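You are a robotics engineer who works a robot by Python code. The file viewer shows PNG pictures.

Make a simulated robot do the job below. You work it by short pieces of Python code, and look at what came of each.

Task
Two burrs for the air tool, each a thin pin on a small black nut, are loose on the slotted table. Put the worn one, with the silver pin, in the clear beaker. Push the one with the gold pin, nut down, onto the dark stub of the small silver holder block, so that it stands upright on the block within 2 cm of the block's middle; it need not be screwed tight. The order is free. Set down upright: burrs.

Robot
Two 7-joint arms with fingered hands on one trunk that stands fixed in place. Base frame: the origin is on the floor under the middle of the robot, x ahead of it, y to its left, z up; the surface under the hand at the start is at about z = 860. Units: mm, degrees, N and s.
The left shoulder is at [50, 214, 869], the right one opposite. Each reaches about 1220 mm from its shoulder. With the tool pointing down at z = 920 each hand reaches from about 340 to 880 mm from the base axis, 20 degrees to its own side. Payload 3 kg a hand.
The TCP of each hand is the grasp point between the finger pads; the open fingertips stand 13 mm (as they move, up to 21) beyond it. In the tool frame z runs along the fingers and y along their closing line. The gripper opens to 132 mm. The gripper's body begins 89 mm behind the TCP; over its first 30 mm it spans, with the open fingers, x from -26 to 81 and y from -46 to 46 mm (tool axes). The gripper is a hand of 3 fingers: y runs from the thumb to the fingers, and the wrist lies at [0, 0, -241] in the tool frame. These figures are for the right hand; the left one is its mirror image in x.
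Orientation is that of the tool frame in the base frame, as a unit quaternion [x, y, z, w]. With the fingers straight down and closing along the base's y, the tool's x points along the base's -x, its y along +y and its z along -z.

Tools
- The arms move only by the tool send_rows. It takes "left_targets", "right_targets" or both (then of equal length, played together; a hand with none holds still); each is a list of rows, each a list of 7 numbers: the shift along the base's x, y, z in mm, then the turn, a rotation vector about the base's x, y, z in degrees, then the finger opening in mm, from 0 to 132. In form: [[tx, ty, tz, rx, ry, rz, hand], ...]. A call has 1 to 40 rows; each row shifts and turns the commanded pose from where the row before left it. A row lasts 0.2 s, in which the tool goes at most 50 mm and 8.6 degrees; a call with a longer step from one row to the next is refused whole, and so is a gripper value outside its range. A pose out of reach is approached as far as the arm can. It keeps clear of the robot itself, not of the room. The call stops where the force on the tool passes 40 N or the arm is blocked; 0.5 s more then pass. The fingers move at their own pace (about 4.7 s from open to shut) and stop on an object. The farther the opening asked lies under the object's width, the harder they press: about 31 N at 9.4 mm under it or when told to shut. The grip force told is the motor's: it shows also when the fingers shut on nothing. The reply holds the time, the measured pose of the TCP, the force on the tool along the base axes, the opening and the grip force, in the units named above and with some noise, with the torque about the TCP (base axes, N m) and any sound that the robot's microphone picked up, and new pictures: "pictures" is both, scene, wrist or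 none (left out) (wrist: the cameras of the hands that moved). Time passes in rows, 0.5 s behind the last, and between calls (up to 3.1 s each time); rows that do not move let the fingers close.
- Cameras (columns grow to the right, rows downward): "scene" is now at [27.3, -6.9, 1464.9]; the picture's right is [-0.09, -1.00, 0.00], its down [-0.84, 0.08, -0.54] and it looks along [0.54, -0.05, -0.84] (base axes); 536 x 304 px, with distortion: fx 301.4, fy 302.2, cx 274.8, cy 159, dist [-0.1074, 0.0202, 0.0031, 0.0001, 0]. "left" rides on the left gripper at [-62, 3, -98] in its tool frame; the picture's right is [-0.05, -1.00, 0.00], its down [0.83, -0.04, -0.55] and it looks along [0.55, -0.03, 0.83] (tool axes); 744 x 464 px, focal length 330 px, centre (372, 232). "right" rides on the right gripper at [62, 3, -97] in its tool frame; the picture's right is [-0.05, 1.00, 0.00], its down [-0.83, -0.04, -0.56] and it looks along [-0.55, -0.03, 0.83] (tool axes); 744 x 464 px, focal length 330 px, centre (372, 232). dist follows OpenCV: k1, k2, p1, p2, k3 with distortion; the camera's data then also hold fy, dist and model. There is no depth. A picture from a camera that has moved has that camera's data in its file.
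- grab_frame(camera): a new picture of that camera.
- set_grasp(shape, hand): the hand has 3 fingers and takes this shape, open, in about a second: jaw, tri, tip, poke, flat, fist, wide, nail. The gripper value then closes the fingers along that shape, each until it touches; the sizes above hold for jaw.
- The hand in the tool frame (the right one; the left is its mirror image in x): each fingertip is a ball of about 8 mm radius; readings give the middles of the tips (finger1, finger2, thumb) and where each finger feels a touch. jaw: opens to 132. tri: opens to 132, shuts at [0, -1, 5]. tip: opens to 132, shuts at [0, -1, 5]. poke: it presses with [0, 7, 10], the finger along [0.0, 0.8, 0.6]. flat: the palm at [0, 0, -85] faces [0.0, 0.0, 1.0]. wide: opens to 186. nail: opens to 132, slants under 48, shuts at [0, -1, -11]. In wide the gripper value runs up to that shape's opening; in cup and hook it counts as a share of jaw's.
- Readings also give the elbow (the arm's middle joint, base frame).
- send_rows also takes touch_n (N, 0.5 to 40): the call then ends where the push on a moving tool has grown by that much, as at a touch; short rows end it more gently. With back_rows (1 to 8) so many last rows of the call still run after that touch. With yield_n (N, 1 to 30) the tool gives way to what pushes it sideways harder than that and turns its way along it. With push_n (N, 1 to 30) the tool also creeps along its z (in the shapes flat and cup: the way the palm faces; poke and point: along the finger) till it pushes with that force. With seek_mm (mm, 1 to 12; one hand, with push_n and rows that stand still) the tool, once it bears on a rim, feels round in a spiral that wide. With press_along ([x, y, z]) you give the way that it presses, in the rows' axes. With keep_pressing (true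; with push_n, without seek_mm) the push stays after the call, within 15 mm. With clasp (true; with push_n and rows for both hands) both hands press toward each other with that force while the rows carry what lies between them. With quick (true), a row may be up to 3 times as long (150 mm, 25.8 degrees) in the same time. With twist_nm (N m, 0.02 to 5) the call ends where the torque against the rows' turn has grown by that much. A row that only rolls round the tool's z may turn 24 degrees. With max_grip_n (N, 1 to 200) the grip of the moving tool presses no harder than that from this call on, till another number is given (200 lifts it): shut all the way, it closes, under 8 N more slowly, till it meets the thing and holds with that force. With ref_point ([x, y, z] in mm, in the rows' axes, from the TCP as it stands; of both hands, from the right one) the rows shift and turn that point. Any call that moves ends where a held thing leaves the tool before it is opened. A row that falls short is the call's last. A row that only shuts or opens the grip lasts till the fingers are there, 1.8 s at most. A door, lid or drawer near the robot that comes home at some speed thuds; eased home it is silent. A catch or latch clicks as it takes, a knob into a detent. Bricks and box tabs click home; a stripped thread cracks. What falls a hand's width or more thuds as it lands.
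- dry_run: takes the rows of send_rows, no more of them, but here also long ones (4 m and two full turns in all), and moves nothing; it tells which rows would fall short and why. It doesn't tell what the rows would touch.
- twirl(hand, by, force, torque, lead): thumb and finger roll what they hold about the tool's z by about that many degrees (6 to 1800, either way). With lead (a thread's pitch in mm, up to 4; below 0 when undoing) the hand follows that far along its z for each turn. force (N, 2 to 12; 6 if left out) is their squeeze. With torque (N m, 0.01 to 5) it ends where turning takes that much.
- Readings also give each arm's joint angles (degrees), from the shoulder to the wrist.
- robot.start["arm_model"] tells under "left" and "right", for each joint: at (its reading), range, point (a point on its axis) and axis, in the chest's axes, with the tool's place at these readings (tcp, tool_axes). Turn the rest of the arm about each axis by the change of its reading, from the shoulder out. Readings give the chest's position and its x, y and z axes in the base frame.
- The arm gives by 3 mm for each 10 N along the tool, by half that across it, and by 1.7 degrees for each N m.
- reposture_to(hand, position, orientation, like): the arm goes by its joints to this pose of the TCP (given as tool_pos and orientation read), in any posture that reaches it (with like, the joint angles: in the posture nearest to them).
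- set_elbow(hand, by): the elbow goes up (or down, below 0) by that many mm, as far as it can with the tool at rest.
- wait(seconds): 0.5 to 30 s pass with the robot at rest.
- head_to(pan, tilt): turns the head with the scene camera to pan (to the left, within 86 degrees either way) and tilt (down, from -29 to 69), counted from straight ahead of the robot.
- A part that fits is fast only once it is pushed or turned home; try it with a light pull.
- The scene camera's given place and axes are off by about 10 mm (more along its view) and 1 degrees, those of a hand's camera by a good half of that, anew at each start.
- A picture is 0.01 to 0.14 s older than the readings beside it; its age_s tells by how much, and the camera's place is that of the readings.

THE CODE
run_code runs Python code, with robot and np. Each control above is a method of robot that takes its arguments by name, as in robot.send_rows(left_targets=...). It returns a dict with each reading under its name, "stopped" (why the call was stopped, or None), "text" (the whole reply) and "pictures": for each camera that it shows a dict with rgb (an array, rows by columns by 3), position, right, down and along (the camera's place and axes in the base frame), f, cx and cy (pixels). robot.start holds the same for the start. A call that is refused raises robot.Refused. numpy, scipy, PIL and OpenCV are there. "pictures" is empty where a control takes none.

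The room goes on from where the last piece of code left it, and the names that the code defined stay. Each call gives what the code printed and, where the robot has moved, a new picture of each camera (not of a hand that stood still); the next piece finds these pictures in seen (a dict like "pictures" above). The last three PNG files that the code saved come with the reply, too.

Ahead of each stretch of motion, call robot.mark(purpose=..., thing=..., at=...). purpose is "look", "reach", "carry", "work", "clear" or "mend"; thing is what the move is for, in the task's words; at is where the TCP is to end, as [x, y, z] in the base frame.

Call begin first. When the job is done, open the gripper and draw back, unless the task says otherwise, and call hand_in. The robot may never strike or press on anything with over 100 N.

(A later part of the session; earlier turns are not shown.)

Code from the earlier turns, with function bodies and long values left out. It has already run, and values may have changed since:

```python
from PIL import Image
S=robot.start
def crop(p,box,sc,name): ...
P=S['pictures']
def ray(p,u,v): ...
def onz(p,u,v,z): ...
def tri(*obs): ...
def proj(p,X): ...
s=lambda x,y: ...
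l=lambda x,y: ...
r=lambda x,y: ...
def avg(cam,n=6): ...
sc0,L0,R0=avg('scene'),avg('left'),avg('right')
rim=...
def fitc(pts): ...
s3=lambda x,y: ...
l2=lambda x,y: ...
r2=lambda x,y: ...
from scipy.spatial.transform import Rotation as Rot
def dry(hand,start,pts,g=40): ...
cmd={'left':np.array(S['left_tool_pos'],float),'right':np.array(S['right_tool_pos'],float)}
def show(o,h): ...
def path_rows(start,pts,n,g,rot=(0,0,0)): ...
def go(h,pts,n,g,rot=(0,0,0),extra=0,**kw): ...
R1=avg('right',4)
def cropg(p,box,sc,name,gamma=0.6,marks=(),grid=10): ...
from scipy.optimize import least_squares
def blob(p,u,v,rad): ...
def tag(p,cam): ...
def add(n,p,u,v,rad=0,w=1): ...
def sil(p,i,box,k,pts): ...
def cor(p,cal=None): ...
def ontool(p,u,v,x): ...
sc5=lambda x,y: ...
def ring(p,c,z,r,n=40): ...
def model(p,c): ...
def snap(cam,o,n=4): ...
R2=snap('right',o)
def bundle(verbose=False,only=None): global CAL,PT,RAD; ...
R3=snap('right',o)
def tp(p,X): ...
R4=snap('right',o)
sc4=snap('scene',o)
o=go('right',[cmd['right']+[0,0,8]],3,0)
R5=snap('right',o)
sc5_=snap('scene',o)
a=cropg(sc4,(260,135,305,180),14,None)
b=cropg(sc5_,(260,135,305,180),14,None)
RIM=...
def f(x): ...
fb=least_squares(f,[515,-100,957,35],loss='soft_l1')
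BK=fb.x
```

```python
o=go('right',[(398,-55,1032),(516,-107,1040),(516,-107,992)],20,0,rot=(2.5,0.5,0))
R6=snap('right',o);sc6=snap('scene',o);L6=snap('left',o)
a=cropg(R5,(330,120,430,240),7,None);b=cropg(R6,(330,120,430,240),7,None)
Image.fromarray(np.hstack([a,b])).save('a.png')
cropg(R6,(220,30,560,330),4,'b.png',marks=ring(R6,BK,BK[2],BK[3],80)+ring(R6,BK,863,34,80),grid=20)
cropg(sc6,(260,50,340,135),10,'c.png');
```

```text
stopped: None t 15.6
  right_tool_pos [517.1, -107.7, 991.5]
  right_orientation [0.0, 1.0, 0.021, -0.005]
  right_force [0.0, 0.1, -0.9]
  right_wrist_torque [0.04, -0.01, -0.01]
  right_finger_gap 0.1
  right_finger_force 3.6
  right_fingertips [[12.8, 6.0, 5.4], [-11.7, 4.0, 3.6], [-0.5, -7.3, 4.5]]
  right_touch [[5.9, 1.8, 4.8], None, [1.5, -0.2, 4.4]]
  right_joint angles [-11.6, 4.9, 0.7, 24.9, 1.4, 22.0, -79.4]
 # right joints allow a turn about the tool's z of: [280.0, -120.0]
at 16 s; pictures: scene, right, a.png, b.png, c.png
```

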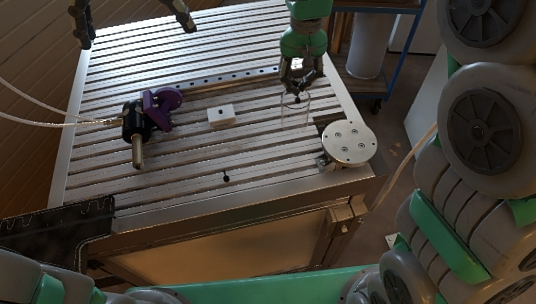

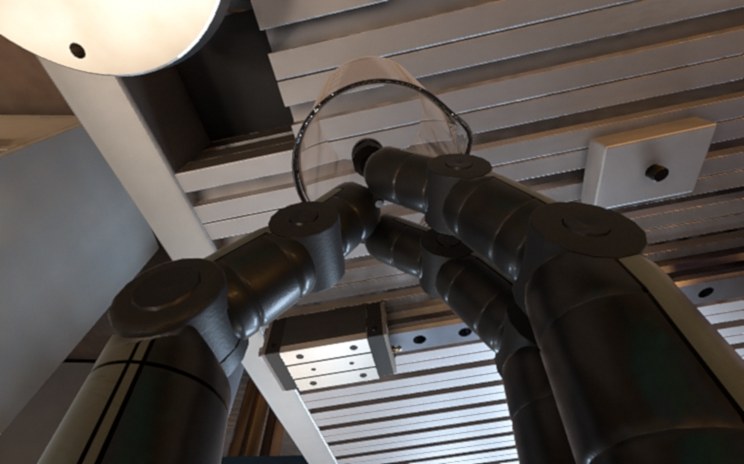

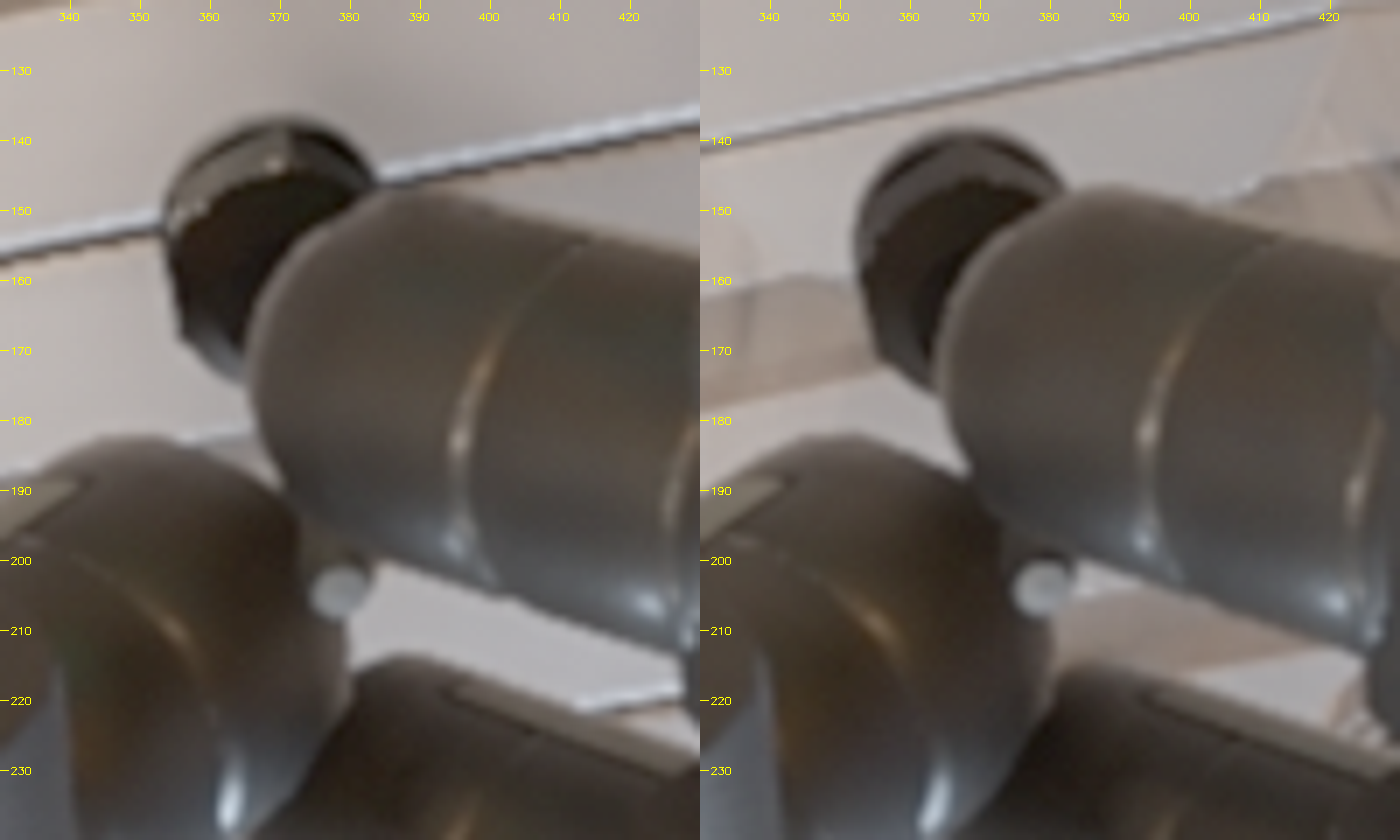

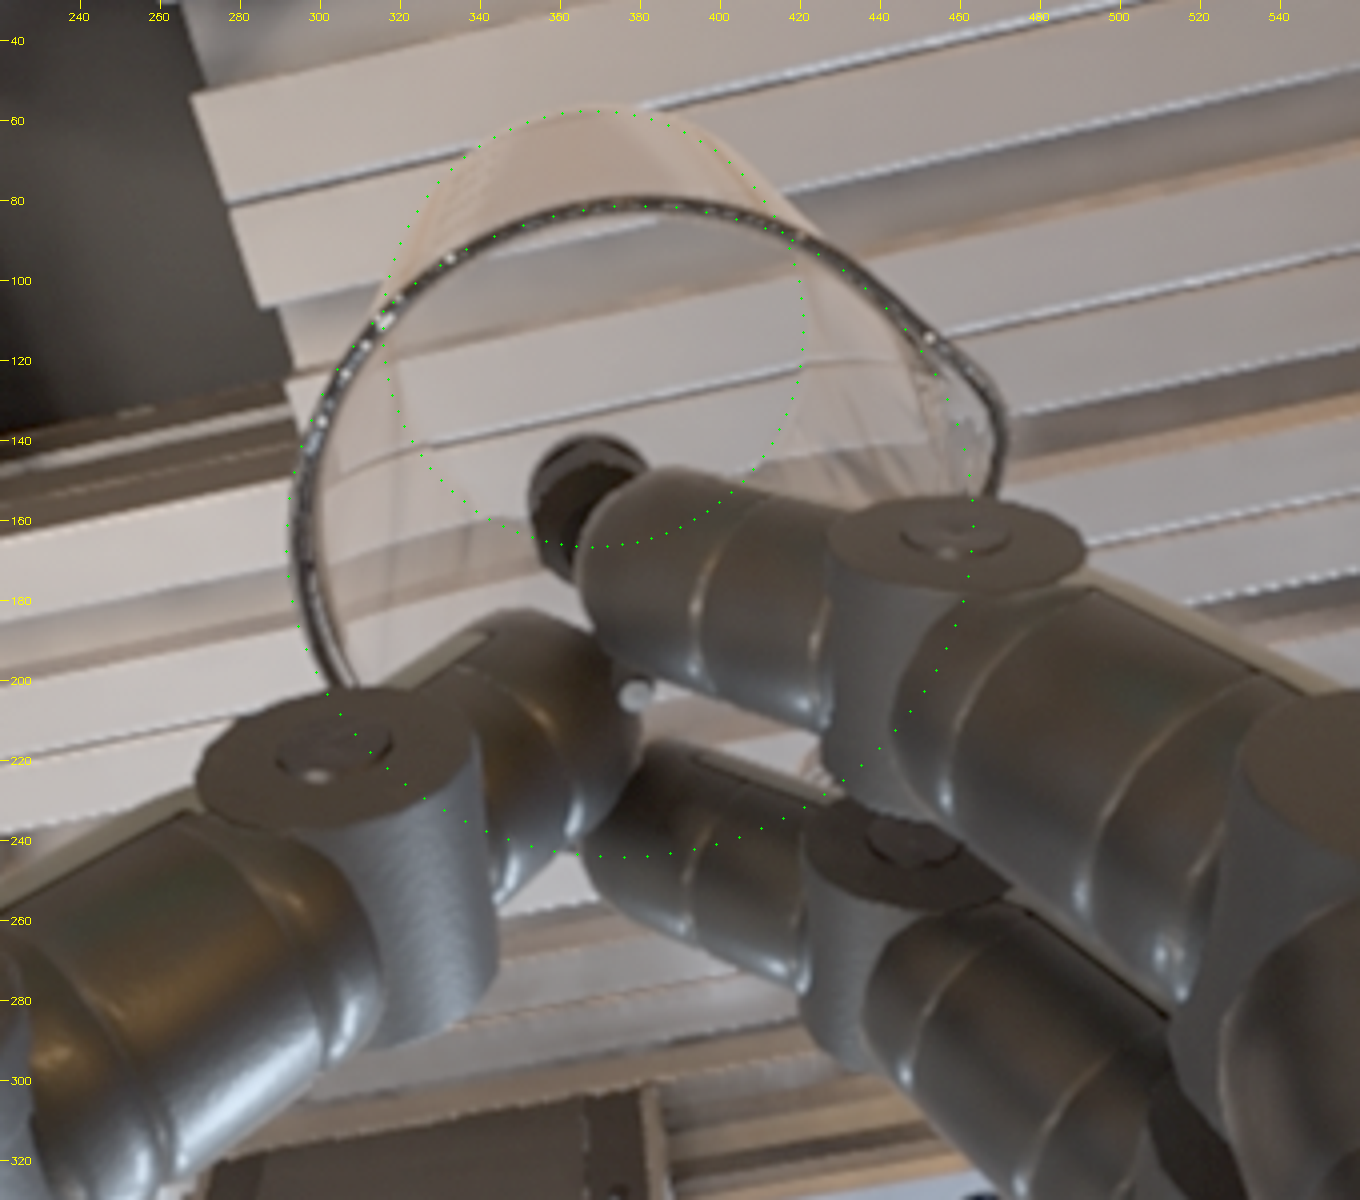

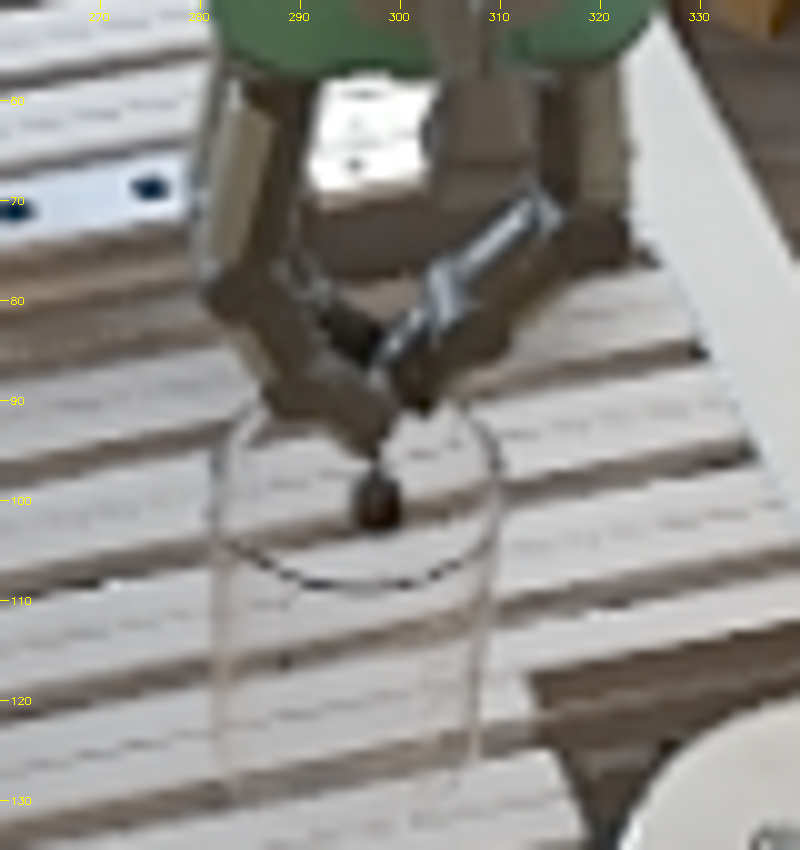

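```python
def ontz(p,u,v,z):
    oo,d=ray(cor(p),u,v);oo=p['tR'].T@(oo-p['tp']);d=p['tR'].T@d
    return (oo+d*(z-oo[2])/d[2])
dt=ontz(R6,379,204.2,-1.5)-ontz(R3,367.8,202.2,-1.5)
dn=ontz(R6,368.3,138.3+17,42)-ontz(R3,368.6,132.5+17,42)
ax=np.array([0,0,-43.5])+dt-dn;axw=R6['tR']@ax;axw/=np.linalg.norm(axw)
fix=np.degrees(np.cross(axw,[0,0,1]));print(dt,dn,axw,'fix',fix, ontz(R6,379,204.2,-1.5))
Rn=Rot.from_rotvec(np.radians(fix)).as_matrix()@R6['tR']
def fpts(op):
    out=[]
    for ch in ([(12,5.5+op,5,8.3),(12,24.5+op*.9,-11.5,9.7),(12,39.5+op*.6,-44,10.5)],[(-12,5.5+op,5,8.3),(-12,24.5+op*.9,-11.5,9.7),(-12,39.5+op*.6,-44,10.5)],[(0,-7-op,4,9.4),(0,-16.5-op*.9,-15,10.8),(0,-39-op*.6,-44,11.5)]):
        ch=np.array(ch,float)
        for a,b in zip(ch[:-1],ch[1:]):out+=[a+(b-a)*t for t in np.linspace(0,1,20)]
    return np.array(out)
def clear(T,op,Rm,c=(515.3,-101.2),zr=959,ri=33):
    F=fpts(op);W=F[:,:3]@Rm.T+T;rr=ri-np.linalg.norm(W[:,:2]-c,axis=1);dz=np.clip(W[:,2]-zr,0,None)
    return (np.where(rr>0,np.hypot(rr,dz),dz)-F[:,3]).min()
for z in (958,956,954,952,950,948):
    for op in (0,4.5,8):
        b=max((clear(np.array([x,y,z]),op,Rn),x,y) for x in np.arange(513,518,.5) for y in np.arange(-112,-102,.5))
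        print(z,op,np.round(b,1),end='   ')
    print()
```

```text
[ 1.61288010e+00  4.02211619e+00 -1.42108547e-14] [ 3.10485859e-02  4.86233555e-01 -2.84217094e-14] [-0.02624587  0.03907033  0.99889172] fix [ 2.238565    1.50377748 -0.        ] [ 6.82296742  3.78342707 -1.5       ]
958 0 [   5.9  514.5 -105. ]   958 4.5 [   3.  514. -104.]   958 8 [   0.7  514.5 -103.5]   
956 0 [   4.6  514.  -105. ]   956 4.5 [   1.7  514.  -104. ]   956 8 [-5.000e-01  5.140e+02 -1.035e+02]   
954 0 [   3.3  514.  -105. ]   954 4.5 [ 5.000e-01  5.145e+02 -1.045e+02]   954 8 [  -1.9  514.  -103.5]   
952 0 [   2.1  514.5 -105. ]   952 4.5 [  -0.8  514.  -104.5]   952 8 [  -3.  514. -104.]   
950 0 [   0.8  514.5 -104.5]   950 4.5 [  -2.1  514.  -104.5]   950 8 [  -4.4  514.  -104. ]   
948 0 [-3.000e-01  5.145e+02 -1.045e+02]   948 4.5 [  -3.3  514.5 -104.5]   948 8 [  -5.8  514.  -104. ]
at 16 s; pictures: none, as the robot has not moved
```

```python
MOUNT={}
for c in('left','right'):
    p=P[c];tR=Rot.from_quat(S[c+'_orientation']).as_matrix()
    MOUNT[c]=(tR.T@(p['position']-S[c+'_tool_pos']),tR.T@np.c_[p['right'],p['down'],p['along']])
def tag(p,cam):
    p['cam']=cam
    if cam!='scene':
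        t,M=MOUNT[cam];p['tR']=Rot.from_matrix(np.c_[p['right'],p['down'],p['along']]@M.T).as_matrix();p['tp']=p['position']-p['tR']@t
        p['tips']=np.array(p['o'][cam+'_fingertips'])
    return p
for p in(R0,R1,R2,R3,R4,R5,R6):tag(p,'right');print(p['tp'].round(1))
o=go('right',[(514.6,-104.2,956)],7,0,rot=(2.2,1.5,0),touch_n=3)
R7=snap('right',o);sc7=snap('scene',o);L7=snap('left',o)
print(R7['tp'],clear(R7['tp'],0,R7['tR']),clear(R7['tp'],4.5,R7['tR']))
a=cropg(R6,(330,120,430,240),7,None);b=cropg(R7,(330,120,430,240),7,None)
Image.fromarray(np.hstack([a,b])).save('a.png')
cropg(R7,(220,50,560,350),4,'b.png',marks=ring(R7,(515.3,-101.2),BK[2],BK[3],80),grid=20)
cropg(sc7,(260,50,340,135),10,'c.png');
```

```text
[ 485.3 -220.4 1216.1]
[ 384.2  -51.7 1013.7]
[394.3 -53.7 933.9]
[395.1 -53.8 910.3]
[394.6 -54.  910.2]
[394.8 -54.4 918.6]
[ 513.9 -106.4  994.1]
stopped: None t 17.6
  right_tool_pos [513.6, -105.1, 956.2]
  right_orientation [0.001, 0.999, 0.039, -0.018]
  right_force [0.3, -1.0, -0.5]
  right_wrist_torque [0.0, 0.02, 0.0]
  right_finger_gap 0.1
  right_finger_force 4.0
  right_fingertips [[12.8, 6.0, 5.4], [-11.7, 4.0, 3.6], [-0.5, -7.3, 4.5]]
  right_touch [[7.3, 2.1, 5.1], None, [2.2, -0.1, 3.7]]
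  right_joint angles [-10.9, 5.7, 1.2, 25.9, 2.8, 20.3, -81.2]
 # right joints allow a turn about the tool's z of: [280.0, -120.0]
[ 512.16228553 -105.29213184  958.13910466] 5.244893662253178 2.0166832556154706
at 18 s; pictures: scene, right, a.png, b.png, c.png
```

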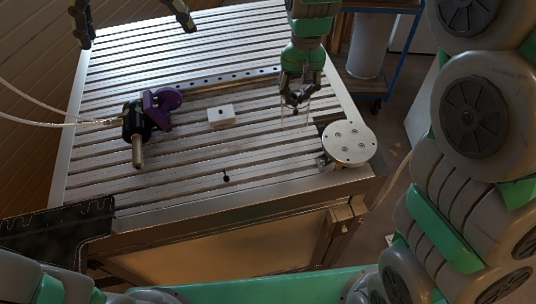

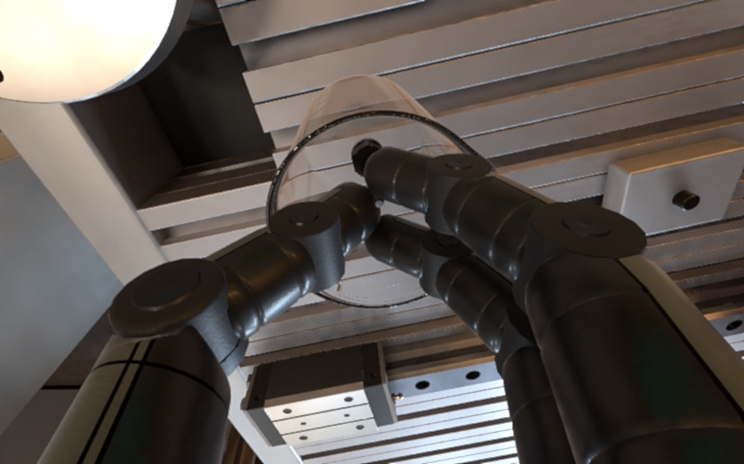

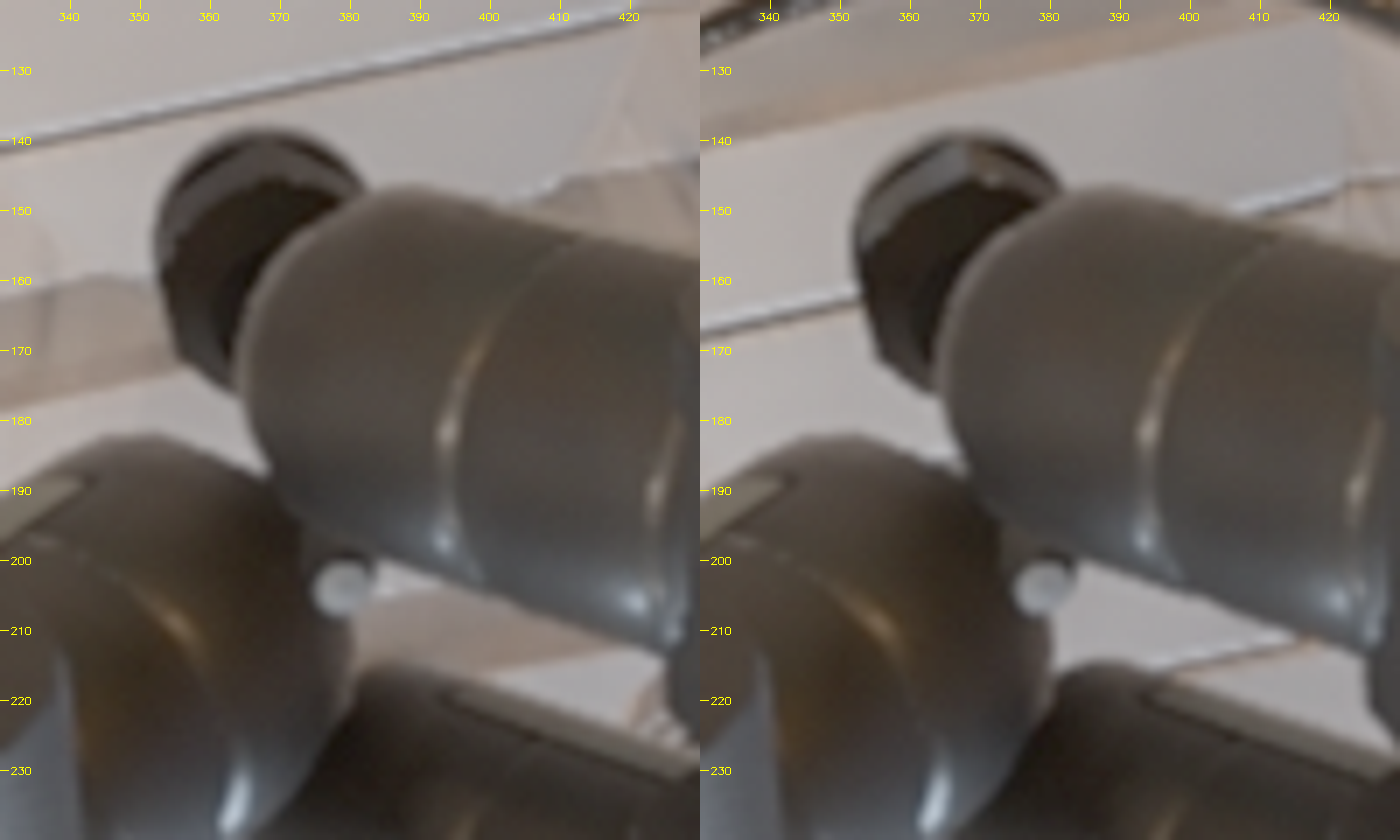

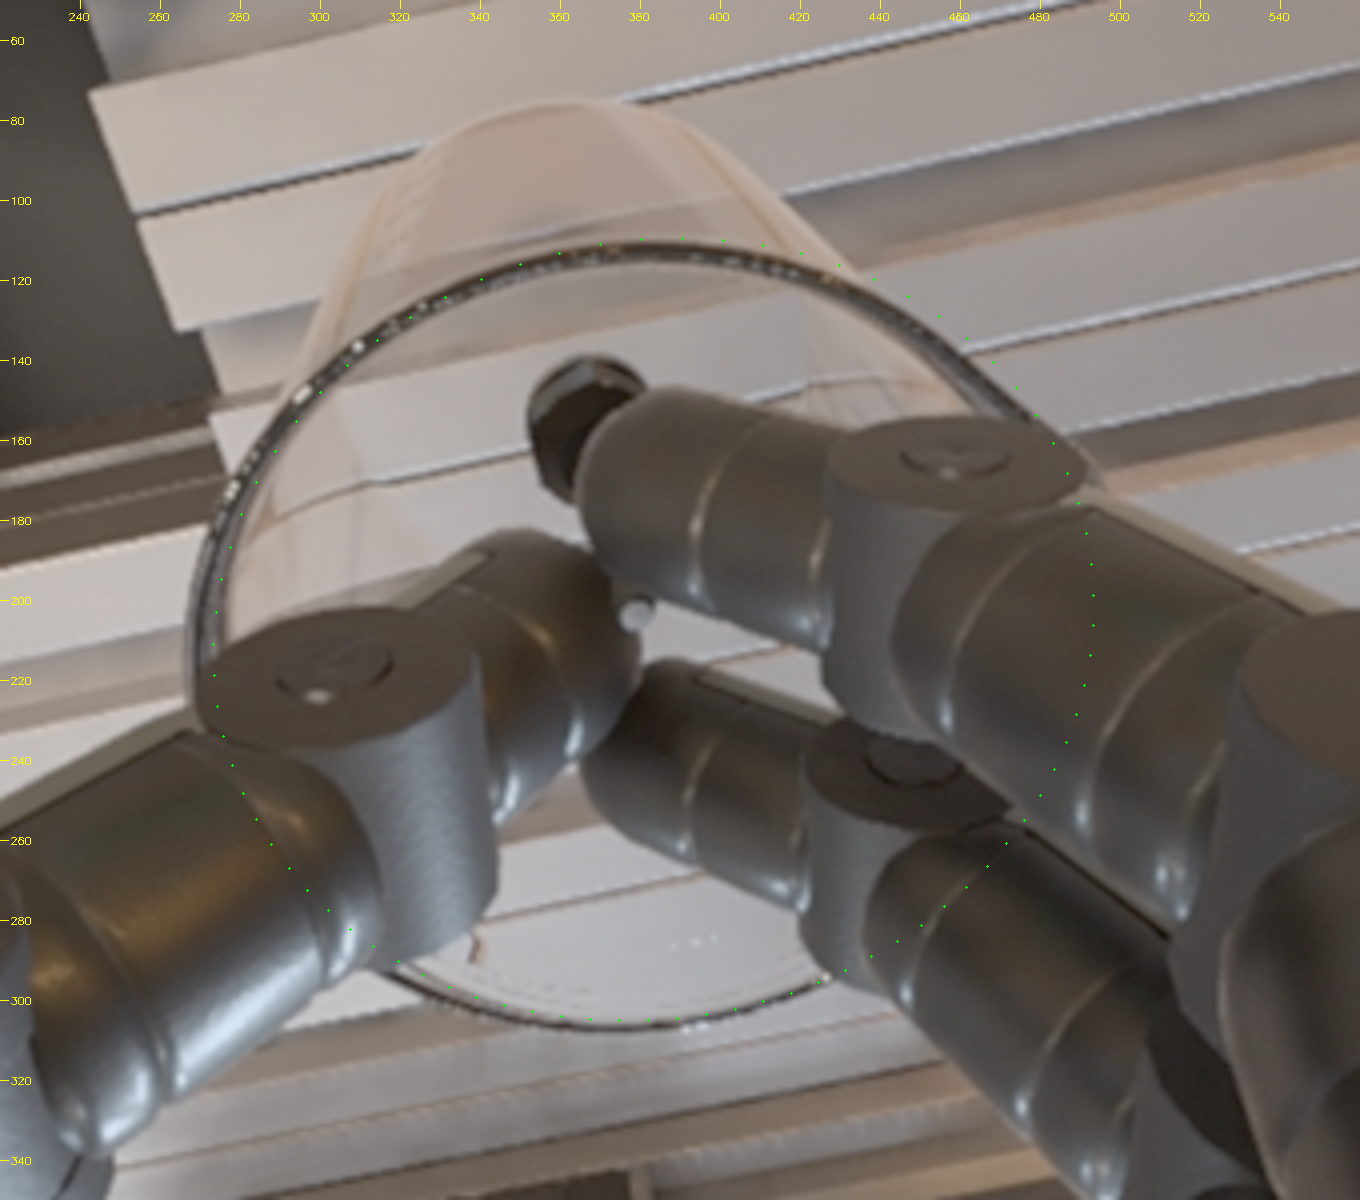

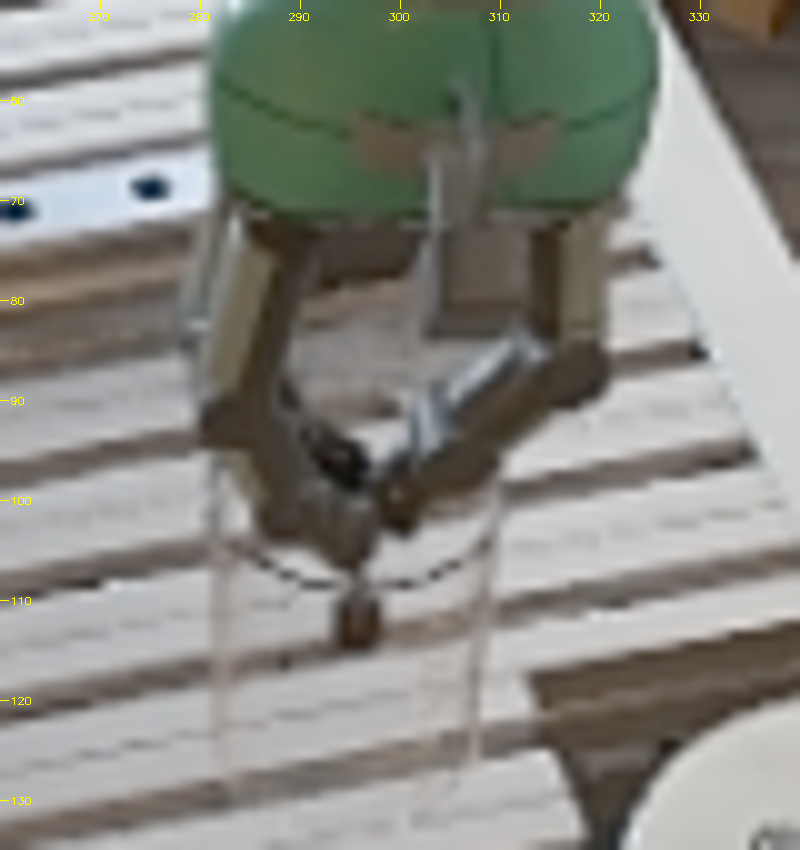

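```python
robot.mark(purpose="clear",thing="worn burr with the silver pin",at=[514,-105,956])
o=robot.send_rows(right_targets=[[0,0,0,0,0,0,4]]*2);show(o,'right')
R8=snap('right',o);sc8=snap('scene',o);L8=snap('left',o)
cropg(R8,(220,50,560,350),4,'b.png',grid=20)
a=cropg(sc8,(260,50,340,135),10,None);b=cropg(L8,(555,0,655,85),10,None)
Image.fromarray(np.hstack([a,b])).save('a.png')
```

```text
stopped: None t 18.8
  right_tool_pos [513.8, -105.1, 956.3]
  right_orientation [0.001, 0.999, 0.04, -0.017]
  right_force [-0.3, 0.9, -0.5]
  right_mean force [-0.22, 0.22, -0.06]
  right_wrist_torque [-0.01, -0.02, 0.0]
  right_finger_gap 2.8
  right_finger_force 0.1
  right_fingertips [[12.3, 10.6, 4.9], [-12.4, 9.1, 5.0], [0.1, -11.3, 4.2]]
  right_joint angles [-10.9, 5.7, 1.2, 25.9, 2.8, 20.3, -81.2]
 # right joints allow a turn about the tool's z of: [280.0, -120.0]
at 19 s; pictures: scene, b.png, a.png
```

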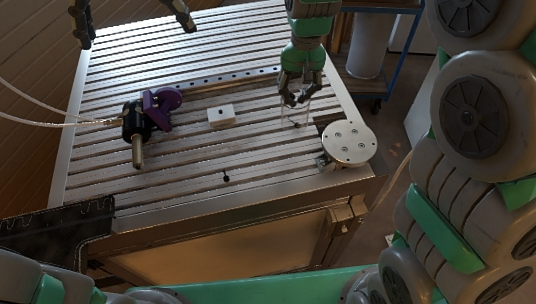

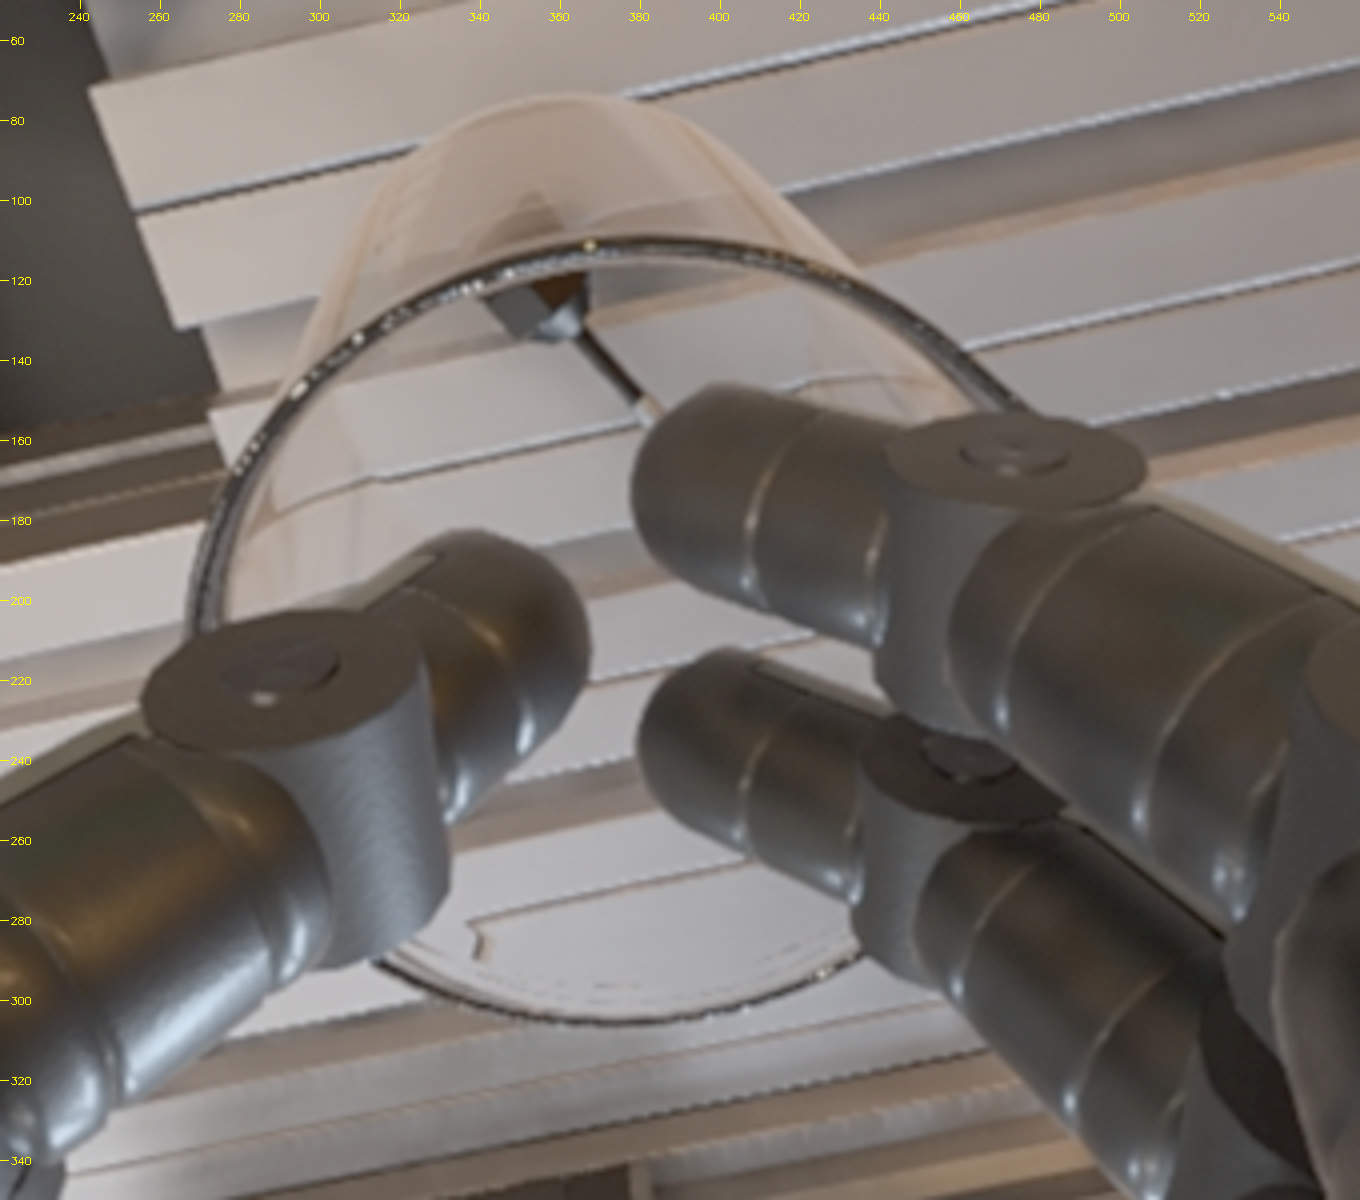

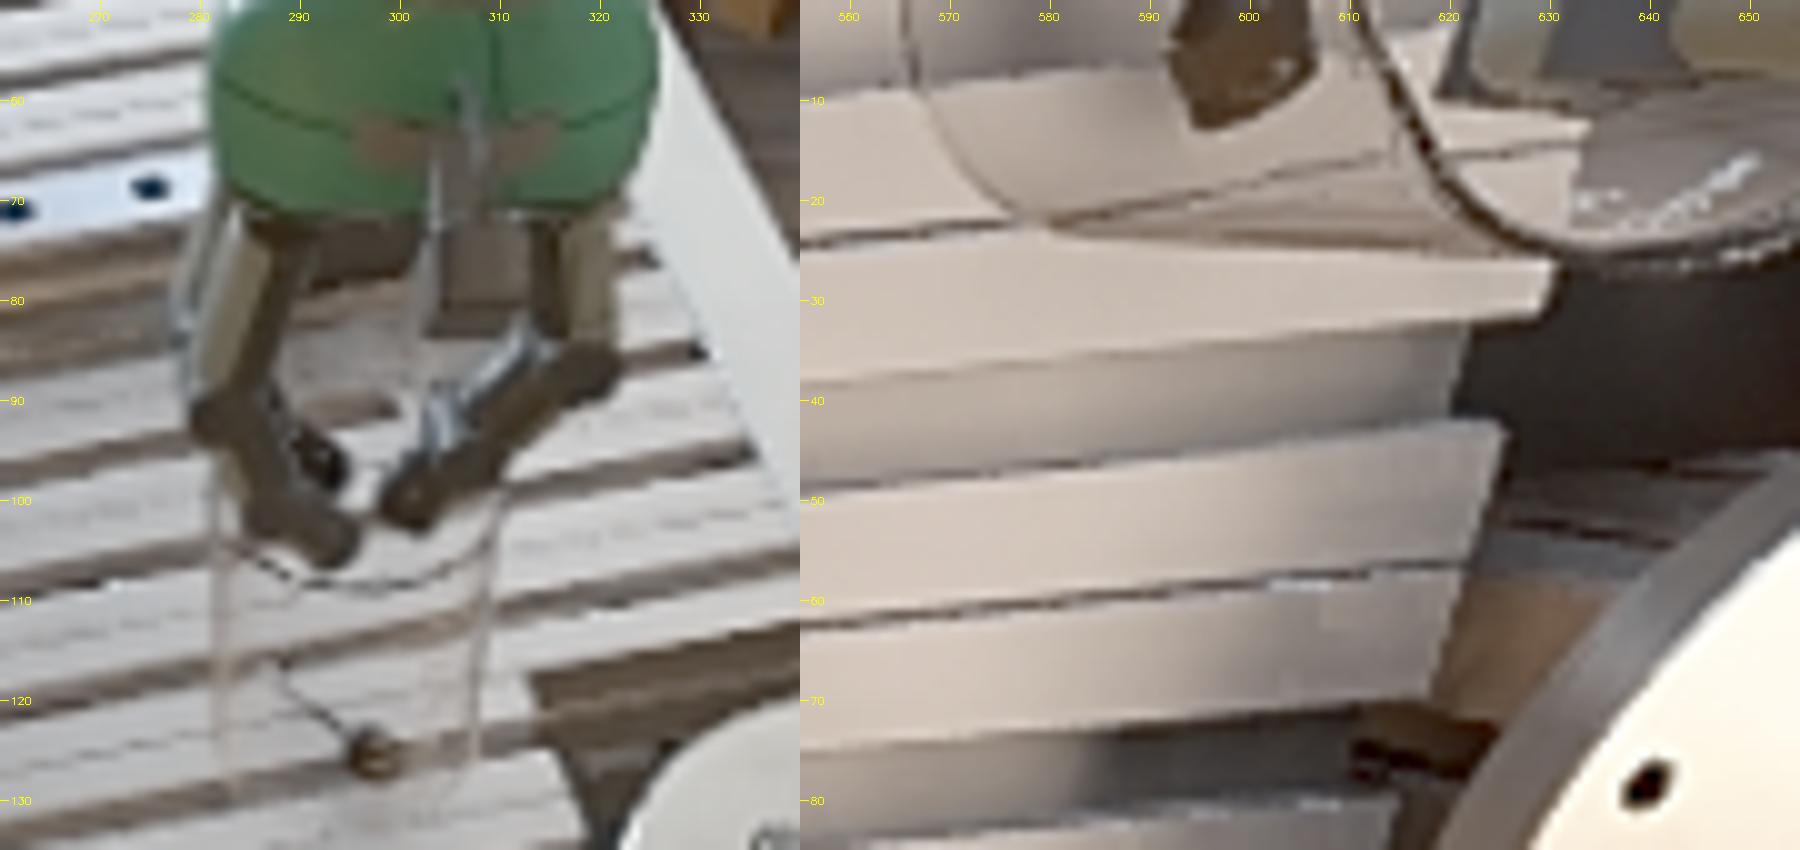

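```python
def tag(p,cam):
    p['cam']=cam
    if cam!='scene':
        o_=p['o'];t,M=MOUNT[cam]
        if 'raw' not in p:p['raw']={k:np.array(p[k]) for k in('position','right','down','along')}
        p['tR']=Rot.from_quat(o_[cam+'_orientation']).as_matrix();p['tp']=np.array(o_[cam+'_tool_pos'],float)
        p['position']=p['tp']+p['tR']@t;p['right'],p['down'],p['along']=(p['tR']@M).T
        p['tips']=np.array(o_[cam+'_fingertips'])
    return p
for p in(R0,R1,R2,R3,R4,R5,R6,R7,R8):
    tag(p,'right');w=p['raw'];print((w['position']-p['position']).round(1),np.degrees(Rot.from_matrix(np.c_[w['right'],w['down'],w['along']]@np.c_[p['right'],p['down'],p['along']].T).as_rotvec()).round(2))
add('stip',R3,367.8,202.2)
add('h2',R6,77.5,50.5,rad=12,w=.6);add('r0',R6,419,339.5,rad=8,w=.6);add('r1',R6,465,332,rad=7,w=.5);add('stub',R6,656.5,172.5,rad=16,w=.5)
add('r0',R7,422.5,385,rad=9,w=.6);add('r1',R7,473.5,375.5,rad=9,w=.6);add('stub',R7,686,200,rad=18,w=.5)
add('h2',R5,6,357.5,w=.2);add('b1',R5,40,300,w=.3)
bundle(True,['stip','gtip','stub','t1','t2','h1','h2','h4','b1','r0','r1'])
R8b=snap('right',o)
cropg(R8b,(320,80,420,180),12,'a.png',gamma=.55);
```

```text
[0. 0. 0.] [-0.  0.  0.]
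[0.  0.1 1.5] [-0.06 -0.07 -0.01]
[-2.4  0.5  2.6] [-0.03 -0.03  0.07]
[-0.5  0.7  2.3] [0.01 0.04 0.07]
[-0.6  0.7  2.4] [-0.01 -0.02  0.06]
[-1.7  1.3  1.8] [0.01 0.07 0.1 ]
[-3.3  1.   2.6] [ 0.19 -0.04  0.03]
[-1.4 -0.2  2. ] [0.   0.03 0.03]
[-1.3 -0.   2.1] [-0.13  0.11  0.04]
{'scene': array([ 4.95,  8.16, -7.32,  0.84, -0.42,  0.93]), 'left': array([-2.94, -2.06, -3.12,  0.9 ,  0.31,  0.3 ]), 'right': array([ 1.29,  3.42, 11.14,  0.05, -0.03,  0.26])} [ 7.54  9.14 -0.09 -0.06] rms 0.9883916876650125
b1 [ 434.4 -193.5  907.1] [0.7 0.7 1.4] [(-0.2, 0.2), (0.4, 0.4), (0.4, -0.1), (-0.2, 0.1), (-2.5, 1.2), (4.7, -1.2)]
gtip [368.3  75.2 908.2] [0.6 1.  1.9] [(0.1, -0.1), (0.3, -0.5)]
h1 [ 432.8 -164.2  908.1] [0.6 0.5 1.3] [(-0.3, -0.1), (0.2, -0.0), (-0.1, -0.2), (0.1, -0.0)]
h2 [ 469.8 -233.3  907.3] [0.7 0.8 1.4] [(-0.2, 0.0), (-0.4, -0.5), (-0.5, 0.6), (0.8, -0.0), (-1.2, 1.4), (-0.5, -1.8), (2.6, -1.6)]
h4 [ 400.5 -270.1  907.7] [0.8 1.2 1.6] [(0.1, -0.1), (-0.0, 0.0), (0.0, -0.0)]
r0 [703.5 -71.6 892. ] [1.1 0.7 1.5] [(0.0, -0.1), (0.1, 0.1), (-0.3, -0.1), (0.4, -0.0), (-0.0, 0.0)]
r1 [697.8 -32.  892.1] [1.1 0.7 1.4] [(0.1, -0.1), (0.0, 0.1), (-0.3, -0.1), (0.7, 0.1), (0.1, -0.0)]
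stip [391.8 -55.  906.4] [0.9 0.5 2. ] [(-0.6, 0.1), (0.7, -1.1), (-0.5, -2.4), (2.0, 0.3)]
stub [561.7  86.  883. ] [0.8 1.1 1.6] [(0.1, 0.0), (-0.0, -0.0), (2.2, -0.3), (-0.8, 0.4)]
t1 [ 436.5 -166.1  861.3] [0.9 1.1 2.1] [(0.0, 0.6), (-0.3, 0.0), (-0.6, -1.3)]
t2 [ 535.  -153.2  862. ] [1.3 1.  3.5] [(-0.2, -0.1), (-0.4, -0.2)]
tipc [-0.3 -0.   0.1 -0.1  0.1 -0.3  0.8  0.5  0.3  0.3  0.2  0.4 -0.2  1.8
 -1.4 -1. ]
at 19 s; pictures: a.png
```

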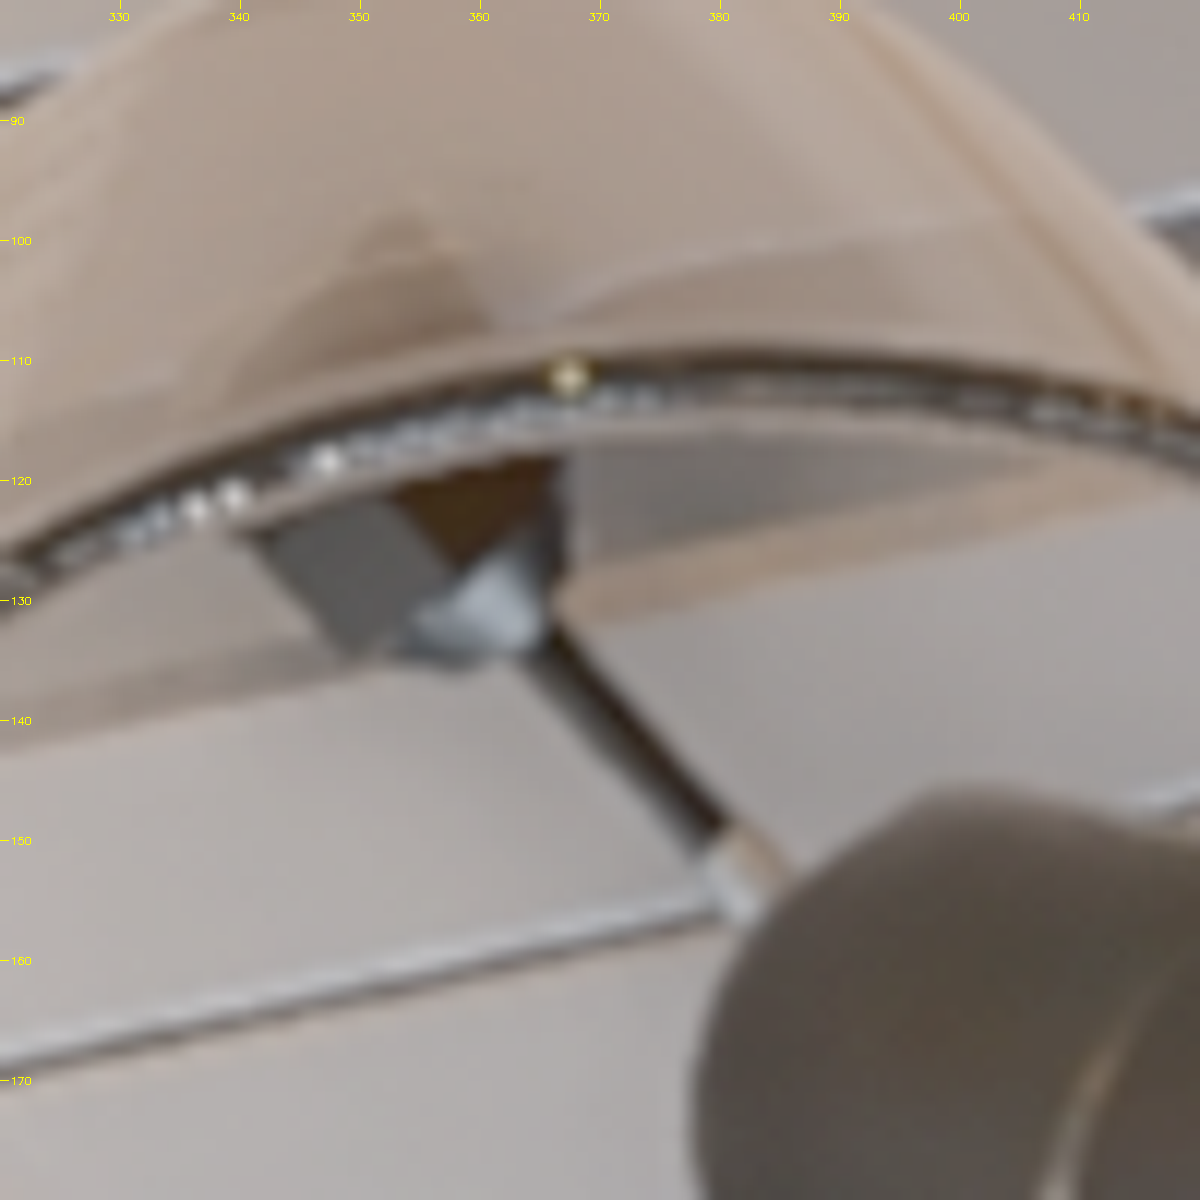

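```python
def tag(p,cam):
    p['cam']=cam
    if cam!='scene':
        o_=p['o'];t,M=MOUNT[cam]
        if 'raw' not in p:p['raw']={k:np.array(p[k]) for k in('position','right','down','along')}
        w=p['raw']
        p['tR']=Rot.from_matrix(np.c_[w['right'],w['down'],w['along']]@M.T).as_matrix()
        p['tp']=.5*(np.array(o_[cam+'_tool_pos'],float)+w['position']-p['tR']@t)
        p['position']=p['tp']+p['tR']@t;p['right'],p['down'],p['along']=(p['tR']@M).T
        p['tips']=np.array(o_[cam+'_fingertips'])
    return p
for p in(R0,R1,R2,R3,R4,R5,R6,R7,R8,R8b):tag(p,'right')
bundle(True,['stip','gtip','stub','t1','t2','h1','h2','h4','b1','r0','r1'])
rim8=[(220+x/4,50+y/4) for x,y in [(203,610),(222,520),(270,425),(350,345),(450,290),(560,252),(660,245),(780,262),(880,305),(400,973),(500,1010),(620,1022),(740,1008),(840,965)]]
for z in(955,957,959):print(z,fitc([onz(cor(R8),u,v,z) for u,v in rim8]))
print('base',fitc([onz(cor(R8),220+x/4,50+y/4,863) for x,y in [(420,155),(480,112),(560,93),(640,103),(700,140)]]))
for z in(869,871,873):
    print(z,'cone top',onz(cor(R8),364,132,z).round(1),'silver start',onz(cor(R8),380.3,151.3,z).round(1),'base',onz(cor(R8),345,109,z).round(1))
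print('nut',tri((cor(R8),353.5,119),(cor(sc8),297.2,125.2),(cor(L8),599,5)))
print('pin',tri((cor(R8),380.3,151.3),(cor(sc8),289,119)))
print('tip',onz(cor(sc8),286,116.3,871))
```

```text
{'scene': array([ 5.83,  6.36, -5.99,  0.72, -0.51,  0.99]), 'left': array([-1.63, -2.42, -2.09,  0.76,  0.29,  0.27]), 'right': array([ 1.08,  3.73, 11.14,  0.25,  0.09,  0.35])} [ 7.5   9.22 -0.08 -0.05] rms 0.7537606739696382
b1 [ 433.4 -192.7  908.2] [0.7 0.6 1.4] [(-0.2, 0.3), (0.2, 0.5), (0.4, -0.6), (-0.2, 0.2), (-1.7, 1.7), (2.8, -0.2)]
gtip [367.9  74.6 910.4] [0.5 1.  1.9] [(0.1, -0.2), (0.3, -0.6)]
h1 [ 431.8 -163.4  909.7] [0.6 0.5 1.3] [(-0.3, -0.1), (0.3, -0.0), (0.0, 0.0), (0.1, -0.2)]
h2 [ 468.5 -232.1  908.5] [0.6 0.6 1.3] [(-0.2, 0.1), (-0.5, -0.4), (-0.2, 0.5), (0.8, -0.3), (-0.8, 2.1), (-0.6, -0.3), (0.2, -0.0)]
h4 [ 399.8 -268.7  909.1] [0.7 1.1 1.5] [(0.0, -0.1), (-0.0, -0.0), (0.0, -0.0)]
r0 [701.3 -71.1 893.1] [1.  0.7 1.4] [(0.0, -0.0), (0.2, 0.1), (-0.1, -0.1), (-0.6, -0.0), (0.5, 0.1)]
r1 [695.7 -31.8 893.3] [1.  0.7 1.4] [(0.1, -0.1), (0.1, 0.1), (-0.1, -0.1), (-0.6, 0.0), (0.6, 0.0)]
stip [391.1 -54.8 908.1] [0.8 0.5 1.8] [(-0.5, -0.1), (0.6, -1.1), (-0.5, -0.4), (1.6, 0.2)]
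stub [560.   86.  884.9] [0.7 1.1 1.5] [(-0.1, 0.0), (0.0, -0.1), (-0.5, 0.2), (0.2, 0.2)]
t1 [ 435.5 -165.4  862.7] [0.8 1.  1.9] [(-0.0, 0.3), (-0.3, -0.0), (-0.4, -0.5)]
t2 [ 533.4 -152.4  863.6] [1.3 1.  3.5] [(-0.2, -0.1), (-0.4, -0.2)]
tipc [-0.3 -0.   0.  -0.1  0.2 -0.4  0.8  0.8  0.3  0.5  0.2  0.6 -0.2  1.2
 -1.8 -0.6]
955 (array([ 517.9, -102.5]), np.float64(35.5), array([-0.4, -0.1,  0.3,  0.3, -0. ,  0.2, -0. , -0.1, -0.3, -0.1, -0. ,
       -0. ,  0.4, -0.1]))
957 (array([ 516.7, -102.6]), np.float64(34.7), array([-0.4, -0.1,  0.3,  0.3, -0. ,  0.2, -0. , -0.1, -0.3, -0.1, -0. ,
       -0. ,  0.4, -0.1]))
959 (array([ 515.6, -102.8]), np.float64(34.0), array([-0.4, -0.1,  0.3,  0.3, -0. ,  0.2, -0. , -0.1, -0.3, -0.1, -0. ,
       -0. ,  0.4, -0.1]))
base (array([ 510.4, -102.7]), np.float64(28.7), array([ 0. , -0. , -0.1,  0.2, -0.1]))
869 cone top [ 509.8 -102.2  869. ] silver start [521. -94. 869.] base [ 497.3 -111.2  869. ]
871 cone top [ 509.3 -102.3  871. ] silver start [520.4 -94.1 871. ] base [ 497.  -111.2  871. ]
873 cone top [ 508.7 -102.4  873. ] silver start [519.8 -94.3 873. ] base [ 496.6 -111.2  873. ]
nut (array([ 501.2, -106.9,  874.1]), [0.5, 0.6, 1.1])
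pin (array([519.6, -91.6, 877.9]), [3.4, 3.4])
tip [537.46089574 -82.89596292 871.        ]
at 19 s; pictures: none, as the robot has not moved
```

```python
robot.mark(purpose="clear",thing="clear beaker",at=[560,-135,1030])
o=go('right',[(514.6,-104.2,1005),(560,-135,1030)],9,4,rot=(-4.7,-2,0))
R9=snap('right',o);sc9=snap('scene',o)
cropg(R9,(320,0,520,150),7,'a.png',grid=20)
cropg(sc9,(260,70,340,145),12,'b.png')
dry('left',S['left_tool_pos'],[(368,74,980),(368,74,877),(368,74,920),(560,86,920),(560,86,892),(560,86,1000)])
```

```text
stopped: None t 21.2
  right_tool_pos [559.4, -135.2, 1028.7]
  right_orientation [0.001, 1.0, 0.0, -0.003]
  right_force [0.6, -0.3, -0.3]
  right_wrist_torque [0.0, -0.02, 0.02]
  right_finger_gap 3.2
  right_finger_force 0.0
  right_fingertips [[12.3, 10.6, 4.9], [-12.1, 9.9, 5.1], [0.1, -11.3, 4.2]]
  right_joint angles [-8.7, 6.3, 0.1, 21.3, 0.0, 25.4, -81.3]
 # right joints allow a turn about the tool's z of: [270.0, -110.0]
every row is in reach
left fingertips at the last pose, as now bent (base frame): [[572.0, 160.0, 996.0], [548.0, 160.0, 995.0], [560.0, 11.0, 997.0]]
at 21 s; pictures: scene, right, a.png, b.png
```

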